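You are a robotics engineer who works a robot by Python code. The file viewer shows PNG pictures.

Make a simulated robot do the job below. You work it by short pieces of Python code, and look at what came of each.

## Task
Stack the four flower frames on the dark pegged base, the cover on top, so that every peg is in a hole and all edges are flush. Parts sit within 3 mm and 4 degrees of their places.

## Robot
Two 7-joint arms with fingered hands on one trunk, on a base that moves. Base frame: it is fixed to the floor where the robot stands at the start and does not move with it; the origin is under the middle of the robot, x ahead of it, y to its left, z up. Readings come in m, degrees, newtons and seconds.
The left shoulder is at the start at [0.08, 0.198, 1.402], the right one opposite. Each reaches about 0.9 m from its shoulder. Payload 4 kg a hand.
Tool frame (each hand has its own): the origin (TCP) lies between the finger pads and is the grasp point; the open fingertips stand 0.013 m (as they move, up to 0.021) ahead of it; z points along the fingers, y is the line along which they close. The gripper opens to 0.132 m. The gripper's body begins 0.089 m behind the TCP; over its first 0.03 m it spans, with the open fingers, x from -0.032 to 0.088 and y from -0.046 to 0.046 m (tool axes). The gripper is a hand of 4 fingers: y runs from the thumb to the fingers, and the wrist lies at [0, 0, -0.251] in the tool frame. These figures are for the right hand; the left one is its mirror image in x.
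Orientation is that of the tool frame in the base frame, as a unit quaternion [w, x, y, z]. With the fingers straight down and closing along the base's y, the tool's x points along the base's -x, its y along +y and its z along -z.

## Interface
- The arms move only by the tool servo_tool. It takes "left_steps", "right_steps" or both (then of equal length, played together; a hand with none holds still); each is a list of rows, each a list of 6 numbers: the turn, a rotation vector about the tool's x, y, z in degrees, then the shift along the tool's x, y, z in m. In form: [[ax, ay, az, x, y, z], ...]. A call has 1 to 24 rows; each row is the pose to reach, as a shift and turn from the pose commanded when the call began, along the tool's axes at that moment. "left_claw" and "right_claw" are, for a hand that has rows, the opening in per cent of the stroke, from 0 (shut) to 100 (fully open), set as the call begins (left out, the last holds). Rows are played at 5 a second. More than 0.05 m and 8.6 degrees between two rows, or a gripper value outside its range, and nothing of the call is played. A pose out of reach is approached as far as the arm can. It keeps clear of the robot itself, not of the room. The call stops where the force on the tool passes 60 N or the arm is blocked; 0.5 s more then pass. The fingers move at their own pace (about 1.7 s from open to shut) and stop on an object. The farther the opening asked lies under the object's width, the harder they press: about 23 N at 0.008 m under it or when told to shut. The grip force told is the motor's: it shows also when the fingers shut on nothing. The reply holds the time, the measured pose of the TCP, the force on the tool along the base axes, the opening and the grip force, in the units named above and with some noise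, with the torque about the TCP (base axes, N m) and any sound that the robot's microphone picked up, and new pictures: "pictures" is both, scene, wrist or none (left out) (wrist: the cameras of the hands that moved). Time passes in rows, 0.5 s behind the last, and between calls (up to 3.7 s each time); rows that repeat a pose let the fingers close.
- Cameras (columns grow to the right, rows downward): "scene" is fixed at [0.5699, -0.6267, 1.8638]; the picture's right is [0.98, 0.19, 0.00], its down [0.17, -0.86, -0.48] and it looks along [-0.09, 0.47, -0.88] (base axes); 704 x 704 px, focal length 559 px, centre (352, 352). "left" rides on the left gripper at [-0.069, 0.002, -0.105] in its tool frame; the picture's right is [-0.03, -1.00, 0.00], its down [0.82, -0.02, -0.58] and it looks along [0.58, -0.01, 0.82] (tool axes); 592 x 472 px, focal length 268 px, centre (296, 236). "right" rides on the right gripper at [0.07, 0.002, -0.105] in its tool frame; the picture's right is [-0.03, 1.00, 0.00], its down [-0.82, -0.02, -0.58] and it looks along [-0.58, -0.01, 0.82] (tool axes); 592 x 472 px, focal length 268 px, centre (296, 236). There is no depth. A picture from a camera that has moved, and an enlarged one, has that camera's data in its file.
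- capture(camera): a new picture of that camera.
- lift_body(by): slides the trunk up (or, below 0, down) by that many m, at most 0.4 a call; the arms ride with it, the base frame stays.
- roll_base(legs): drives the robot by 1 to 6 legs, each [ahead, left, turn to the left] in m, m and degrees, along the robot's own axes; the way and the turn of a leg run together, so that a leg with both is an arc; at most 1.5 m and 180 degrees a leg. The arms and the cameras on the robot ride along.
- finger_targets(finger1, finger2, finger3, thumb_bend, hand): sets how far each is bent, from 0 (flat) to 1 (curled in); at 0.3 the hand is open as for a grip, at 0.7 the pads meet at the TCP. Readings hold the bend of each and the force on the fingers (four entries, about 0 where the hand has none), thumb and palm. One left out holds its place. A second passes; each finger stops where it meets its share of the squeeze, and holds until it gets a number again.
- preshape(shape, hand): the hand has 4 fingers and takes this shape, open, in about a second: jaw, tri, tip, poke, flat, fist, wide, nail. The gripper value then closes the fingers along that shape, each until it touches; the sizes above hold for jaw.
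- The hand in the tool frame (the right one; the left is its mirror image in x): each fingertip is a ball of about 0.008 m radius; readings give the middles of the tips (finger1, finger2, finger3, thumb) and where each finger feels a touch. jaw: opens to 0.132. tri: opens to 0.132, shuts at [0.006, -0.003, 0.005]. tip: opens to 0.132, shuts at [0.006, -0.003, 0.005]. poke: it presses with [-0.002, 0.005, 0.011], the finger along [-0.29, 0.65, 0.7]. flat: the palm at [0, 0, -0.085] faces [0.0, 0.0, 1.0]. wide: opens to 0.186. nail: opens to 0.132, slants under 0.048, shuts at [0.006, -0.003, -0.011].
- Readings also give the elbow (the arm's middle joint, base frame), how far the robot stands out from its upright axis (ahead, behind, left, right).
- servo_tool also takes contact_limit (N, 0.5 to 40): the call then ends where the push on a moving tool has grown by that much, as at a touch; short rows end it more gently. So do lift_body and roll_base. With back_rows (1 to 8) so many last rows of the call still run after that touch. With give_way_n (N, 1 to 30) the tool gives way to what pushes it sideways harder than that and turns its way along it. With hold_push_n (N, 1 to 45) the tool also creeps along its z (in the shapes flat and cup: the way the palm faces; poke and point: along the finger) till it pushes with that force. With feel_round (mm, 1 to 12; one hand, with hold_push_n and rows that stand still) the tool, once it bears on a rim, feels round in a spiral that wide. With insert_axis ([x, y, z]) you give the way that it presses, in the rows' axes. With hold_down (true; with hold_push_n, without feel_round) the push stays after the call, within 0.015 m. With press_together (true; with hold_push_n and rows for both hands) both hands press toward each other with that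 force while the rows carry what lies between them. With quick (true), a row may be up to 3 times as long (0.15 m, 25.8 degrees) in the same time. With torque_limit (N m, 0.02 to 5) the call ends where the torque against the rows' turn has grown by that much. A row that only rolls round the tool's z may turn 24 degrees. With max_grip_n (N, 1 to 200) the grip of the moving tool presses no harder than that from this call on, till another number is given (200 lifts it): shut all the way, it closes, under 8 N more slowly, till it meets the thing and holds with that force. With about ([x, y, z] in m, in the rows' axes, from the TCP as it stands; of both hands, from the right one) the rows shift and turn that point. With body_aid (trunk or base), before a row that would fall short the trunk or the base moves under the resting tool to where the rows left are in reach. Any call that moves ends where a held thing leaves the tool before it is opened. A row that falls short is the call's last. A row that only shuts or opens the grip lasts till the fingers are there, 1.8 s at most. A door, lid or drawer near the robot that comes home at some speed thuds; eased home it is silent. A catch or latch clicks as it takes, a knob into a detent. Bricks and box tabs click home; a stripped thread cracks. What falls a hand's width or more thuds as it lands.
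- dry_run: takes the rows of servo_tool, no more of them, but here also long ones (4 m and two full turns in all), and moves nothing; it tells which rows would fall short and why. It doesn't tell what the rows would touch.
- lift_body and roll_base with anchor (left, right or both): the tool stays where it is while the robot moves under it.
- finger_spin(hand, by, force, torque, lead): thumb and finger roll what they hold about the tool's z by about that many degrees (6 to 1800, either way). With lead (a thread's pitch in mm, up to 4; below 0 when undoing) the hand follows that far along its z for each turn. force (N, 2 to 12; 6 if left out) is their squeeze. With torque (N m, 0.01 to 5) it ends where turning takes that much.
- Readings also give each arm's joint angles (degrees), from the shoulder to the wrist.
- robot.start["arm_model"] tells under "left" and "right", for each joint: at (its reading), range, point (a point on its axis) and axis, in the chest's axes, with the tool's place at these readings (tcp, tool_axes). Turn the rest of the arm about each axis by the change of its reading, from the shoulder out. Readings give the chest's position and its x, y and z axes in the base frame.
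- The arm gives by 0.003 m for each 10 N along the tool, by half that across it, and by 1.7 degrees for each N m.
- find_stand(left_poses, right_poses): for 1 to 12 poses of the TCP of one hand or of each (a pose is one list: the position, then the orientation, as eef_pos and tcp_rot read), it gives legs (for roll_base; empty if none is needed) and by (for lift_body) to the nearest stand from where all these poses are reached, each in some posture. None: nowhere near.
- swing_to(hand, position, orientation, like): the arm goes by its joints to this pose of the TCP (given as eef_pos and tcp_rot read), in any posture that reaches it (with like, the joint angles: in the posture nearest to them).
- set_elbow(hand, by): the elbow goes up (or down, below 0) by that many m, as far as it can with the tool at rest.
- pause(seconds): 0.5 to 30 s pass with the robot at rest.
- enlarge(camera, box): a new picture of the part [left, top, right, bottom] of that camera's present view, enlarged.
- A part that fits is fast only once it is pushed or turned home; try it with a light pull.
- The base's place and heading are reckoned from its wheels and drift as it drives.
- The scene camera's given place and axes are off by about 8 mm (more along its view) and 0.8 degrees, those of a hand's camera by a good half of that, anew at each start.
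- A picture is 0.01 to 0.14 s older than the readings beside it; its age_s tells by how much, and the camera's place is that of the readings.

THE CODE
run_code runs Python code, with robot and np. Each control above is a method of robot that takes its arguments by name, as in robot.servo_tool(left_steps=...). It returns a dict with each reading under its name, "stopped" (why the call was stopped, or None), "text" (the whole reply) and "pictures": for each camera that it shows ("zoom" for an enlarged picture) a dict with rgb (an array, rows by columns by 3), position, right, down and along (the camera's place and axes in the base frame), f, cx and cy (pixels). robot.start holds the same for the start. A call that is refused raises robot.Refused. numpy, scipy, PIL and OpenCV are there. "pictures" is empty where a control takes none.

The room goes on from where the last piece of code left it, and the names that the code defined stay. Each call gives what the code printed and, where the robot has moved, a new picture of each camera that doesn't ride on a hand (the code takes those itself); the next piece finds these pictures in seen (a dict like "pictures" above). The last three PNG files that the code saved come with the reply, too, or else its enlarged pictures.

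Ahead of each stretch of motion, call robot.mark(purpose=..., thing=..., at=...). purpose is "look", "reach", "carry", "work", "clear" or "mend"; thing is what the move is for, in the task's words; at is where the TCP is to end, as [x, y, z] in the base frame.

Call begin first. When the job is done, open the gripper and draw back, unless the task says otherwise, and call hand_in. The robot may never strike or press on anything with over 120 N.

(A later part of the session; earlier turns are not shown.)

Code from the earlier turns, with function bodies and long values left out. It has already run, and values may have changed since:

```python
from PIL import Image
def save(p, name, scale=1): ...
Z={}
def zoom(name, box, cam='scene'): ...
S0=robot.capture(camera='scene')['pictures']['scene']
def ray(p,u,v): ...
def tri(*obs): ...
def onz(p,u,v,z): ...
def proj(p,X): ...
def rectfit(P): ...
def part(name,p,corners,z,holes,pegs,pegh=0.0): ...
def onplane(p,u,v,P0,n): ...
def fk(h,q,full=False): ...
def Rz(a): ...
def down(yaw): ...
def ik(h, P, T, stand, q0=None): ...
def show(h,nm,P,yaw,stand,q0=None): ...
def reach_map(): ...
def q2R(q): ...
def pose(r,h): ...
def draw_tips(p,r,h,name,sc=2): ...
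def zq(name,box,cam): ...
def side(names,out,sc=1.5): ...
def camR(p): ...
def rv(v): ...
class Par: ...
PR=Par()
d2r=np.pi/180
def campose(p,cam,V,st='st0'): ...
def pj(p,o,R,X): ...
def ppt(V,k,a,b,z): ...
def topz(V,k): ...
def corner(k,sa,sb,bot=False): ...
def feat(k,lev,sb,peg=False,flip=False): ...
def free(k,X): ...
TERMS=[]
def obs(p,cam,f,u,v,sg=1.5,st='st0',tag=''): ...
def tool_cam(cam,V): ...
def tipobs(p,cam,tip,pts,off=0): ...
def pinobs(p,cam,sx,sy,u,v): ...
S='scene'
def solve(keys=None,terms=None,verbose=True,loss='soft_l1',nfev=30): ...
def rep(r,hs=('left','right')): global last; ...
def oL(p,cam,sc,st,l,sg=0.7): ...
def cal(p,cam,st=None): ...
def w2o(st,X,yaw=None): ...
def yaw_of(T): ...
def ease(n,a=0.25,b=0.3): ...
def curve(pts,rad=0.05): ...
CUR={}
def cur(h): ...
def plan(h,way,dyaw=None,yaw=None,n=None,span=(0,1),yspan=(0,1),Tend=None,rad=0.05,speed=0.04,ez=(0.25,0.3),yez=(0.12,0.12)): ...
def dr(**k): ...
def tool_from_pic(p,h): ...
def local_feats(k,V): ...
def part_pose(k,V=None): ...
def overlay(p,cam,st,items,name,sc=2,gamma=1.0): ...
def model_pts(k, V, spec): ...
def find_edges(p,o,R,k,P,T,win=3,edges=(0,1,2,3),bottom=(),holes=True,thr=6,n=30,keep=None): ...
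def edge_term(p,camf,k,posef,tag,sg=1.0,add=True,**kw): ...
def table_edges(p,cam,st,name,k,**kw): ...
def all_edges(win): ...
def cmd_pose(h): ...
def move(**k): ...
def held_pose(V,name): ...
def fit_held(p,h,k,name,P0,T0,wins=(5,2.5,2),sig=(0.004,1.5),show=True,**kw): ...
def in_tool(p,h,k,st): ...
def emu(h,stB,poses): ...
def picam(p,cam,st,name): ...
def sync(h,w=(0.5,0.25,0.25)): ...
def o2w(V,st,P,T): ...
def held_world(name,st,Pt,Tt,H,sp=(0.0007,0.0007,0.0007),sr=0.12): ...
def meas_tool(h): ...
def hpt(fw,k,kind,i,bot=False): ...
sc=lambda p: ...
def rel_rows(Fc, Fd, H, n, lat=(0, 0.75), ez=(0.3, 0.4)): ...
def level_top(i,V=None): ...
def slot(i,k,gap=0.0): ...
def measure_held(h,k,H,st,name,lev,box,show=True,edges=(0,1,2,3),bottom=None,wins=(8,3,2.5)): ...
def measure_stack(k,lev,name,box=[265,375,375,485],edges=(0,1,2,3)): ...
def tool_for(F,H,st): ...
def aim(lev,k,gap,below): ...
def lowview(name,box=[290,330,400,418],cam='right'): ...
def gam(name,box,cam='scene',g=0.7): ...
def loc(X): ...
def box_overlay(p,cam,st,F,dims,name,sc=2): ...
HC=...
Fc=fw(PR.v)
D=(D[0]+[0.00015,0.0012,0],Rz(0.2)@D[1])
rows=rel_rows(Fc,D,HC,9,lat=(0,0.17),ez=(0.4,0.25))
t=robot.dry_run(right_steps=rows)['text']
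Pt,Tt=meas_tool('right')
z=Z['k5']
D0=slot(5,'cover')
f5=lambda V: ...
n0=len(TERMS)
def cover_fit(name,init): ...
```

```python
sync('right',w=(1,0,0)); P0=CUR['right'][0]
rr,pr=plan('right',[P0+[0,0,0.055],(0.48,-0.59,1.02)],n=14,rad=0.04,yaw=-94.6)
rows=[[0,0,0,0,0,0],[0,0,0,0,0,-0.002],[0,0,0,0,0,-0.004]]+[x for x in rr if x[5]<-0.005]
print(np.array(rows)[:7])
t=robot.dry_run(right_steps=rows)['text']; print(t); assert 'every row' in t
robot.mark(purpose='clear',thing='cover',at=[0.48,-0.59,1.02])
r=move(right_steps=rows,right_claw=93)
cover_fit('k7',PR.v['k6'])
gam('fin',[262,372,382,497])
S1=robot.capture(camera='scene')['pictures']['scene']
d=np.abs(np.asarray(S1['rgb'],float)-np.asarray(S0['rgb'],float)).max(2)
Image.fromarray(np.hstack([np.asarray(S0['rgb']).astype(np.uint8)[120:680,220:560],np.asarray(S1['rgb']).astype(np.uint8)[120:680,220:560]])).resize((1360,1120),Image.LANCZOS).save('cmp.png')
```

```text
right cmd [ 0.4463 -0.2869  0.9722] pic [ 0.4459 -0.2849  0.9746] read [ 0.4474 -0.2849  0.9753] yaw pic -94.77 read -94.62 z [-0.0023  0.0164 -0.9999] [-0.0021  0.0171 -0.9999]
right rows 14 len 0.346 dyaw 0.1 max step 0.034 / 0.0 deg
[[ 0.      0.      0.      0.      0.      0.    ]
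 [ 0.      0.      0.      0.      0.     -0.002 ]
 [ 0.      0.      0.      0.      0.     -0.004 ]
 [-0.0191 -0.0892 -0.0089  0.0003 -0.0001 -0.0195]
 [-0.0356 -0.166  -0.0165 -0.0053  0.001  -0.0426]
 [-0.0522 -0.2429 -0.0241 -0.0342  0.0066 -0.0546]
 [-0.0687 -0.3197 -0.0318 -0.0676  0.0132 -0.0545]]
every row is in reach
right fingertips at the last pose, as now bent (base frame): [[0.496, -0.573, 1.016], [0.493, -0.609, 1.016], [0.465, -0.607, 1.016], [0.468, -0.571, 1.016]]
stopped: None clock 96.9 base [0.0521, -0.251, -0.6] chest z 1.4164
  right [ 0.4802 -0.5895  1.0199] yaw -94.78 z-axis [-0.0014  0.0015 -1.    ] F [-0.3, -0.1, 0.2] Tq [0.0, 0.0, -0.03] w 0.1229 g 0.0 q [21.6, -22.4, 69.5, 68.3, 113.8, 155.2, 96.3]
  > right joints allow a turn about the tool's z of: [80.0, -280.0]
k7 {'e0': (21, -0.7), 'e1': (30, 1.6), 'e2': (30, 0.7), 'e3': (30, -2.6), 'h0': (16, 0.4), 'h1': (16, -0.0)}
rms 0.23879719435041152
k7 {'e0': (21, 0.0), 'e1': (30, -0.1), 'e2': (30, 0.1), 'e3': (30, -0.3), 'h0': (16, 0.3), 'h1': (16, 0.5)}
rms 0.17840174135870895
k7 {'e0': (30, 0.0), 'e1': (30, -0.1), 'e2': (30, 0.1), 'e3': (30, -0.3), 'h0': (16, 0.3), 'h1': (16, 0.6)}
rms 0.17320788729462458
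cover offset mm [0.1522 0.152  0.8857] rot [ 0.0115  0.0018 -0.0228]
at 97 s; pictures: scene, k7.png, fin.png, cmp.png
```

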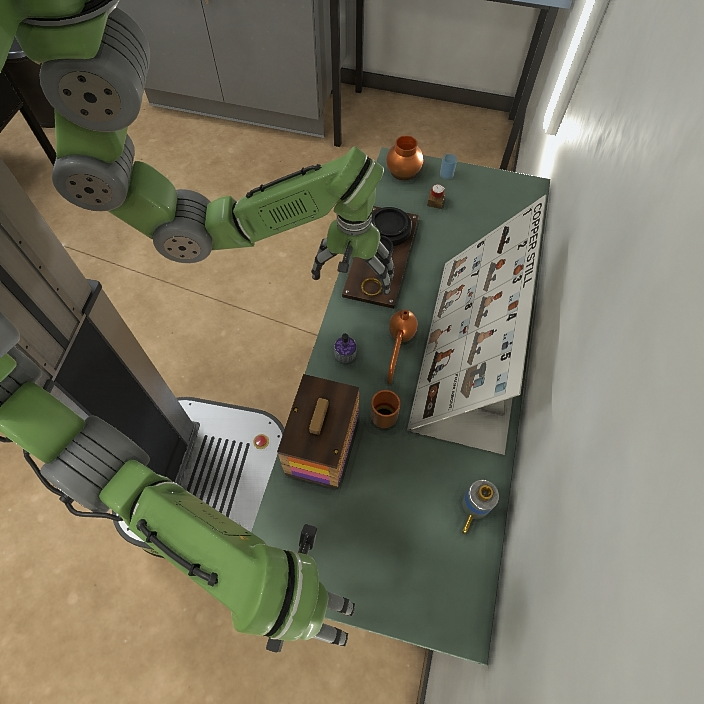

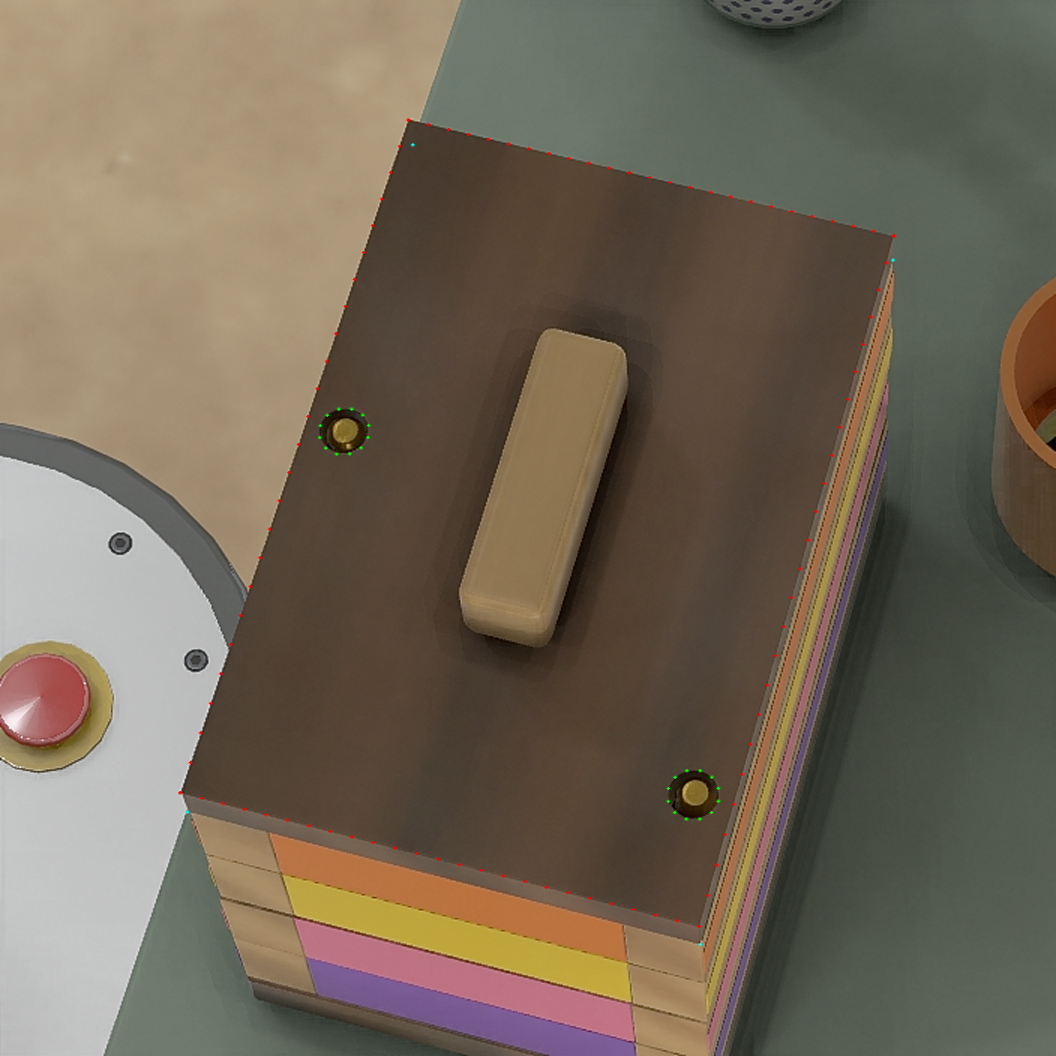

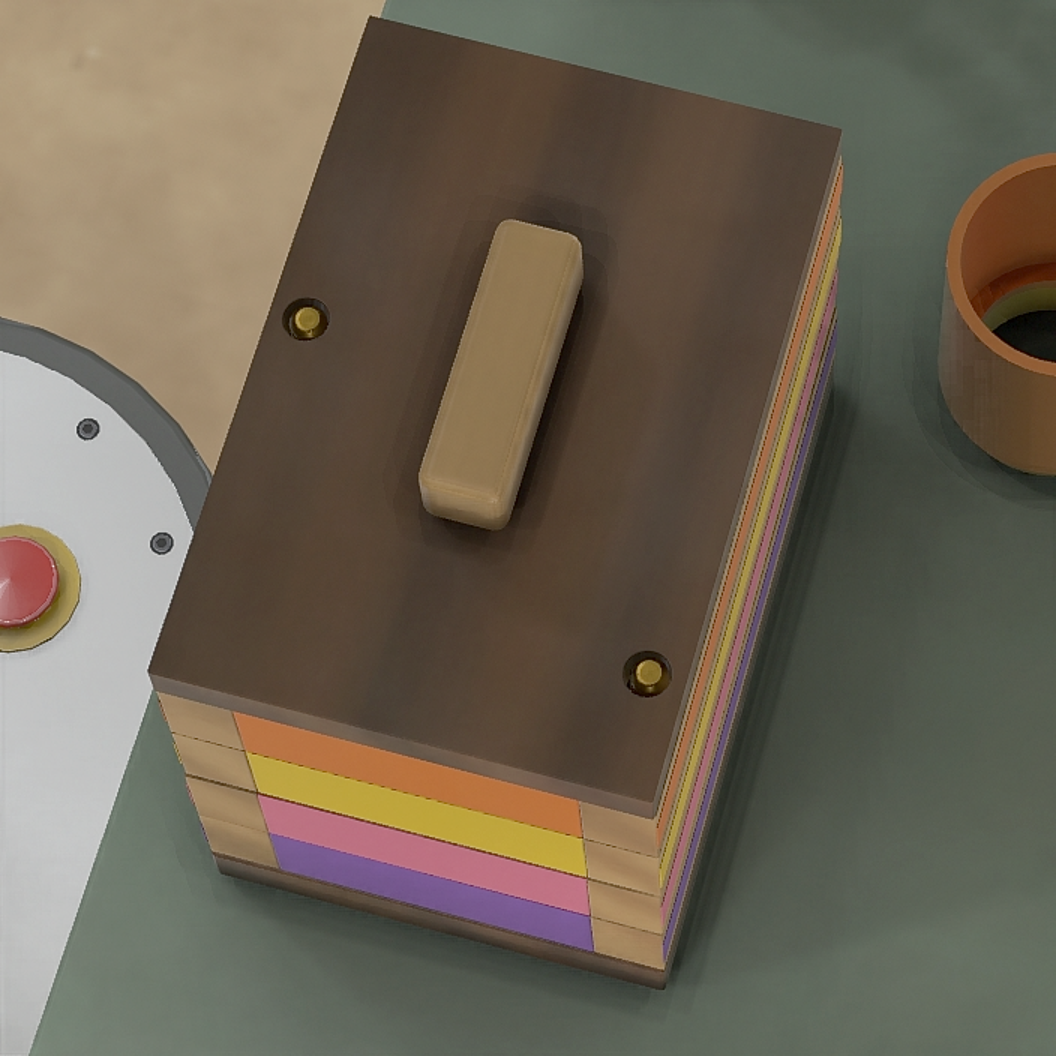

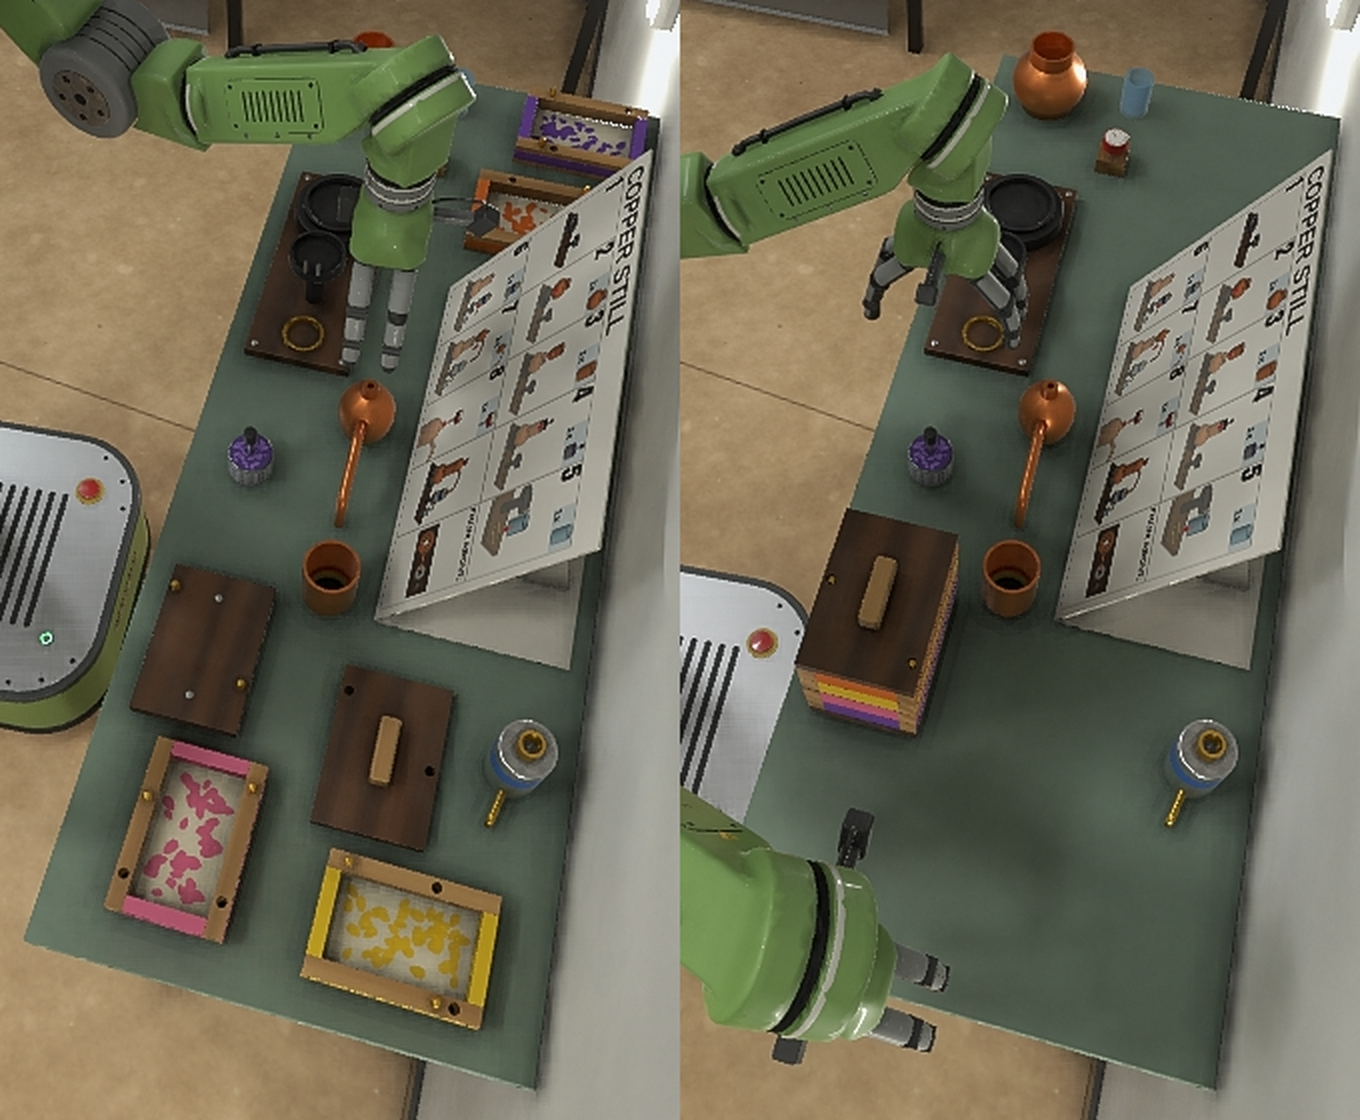

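Request:
hand_in()

```text
Handed in.
```

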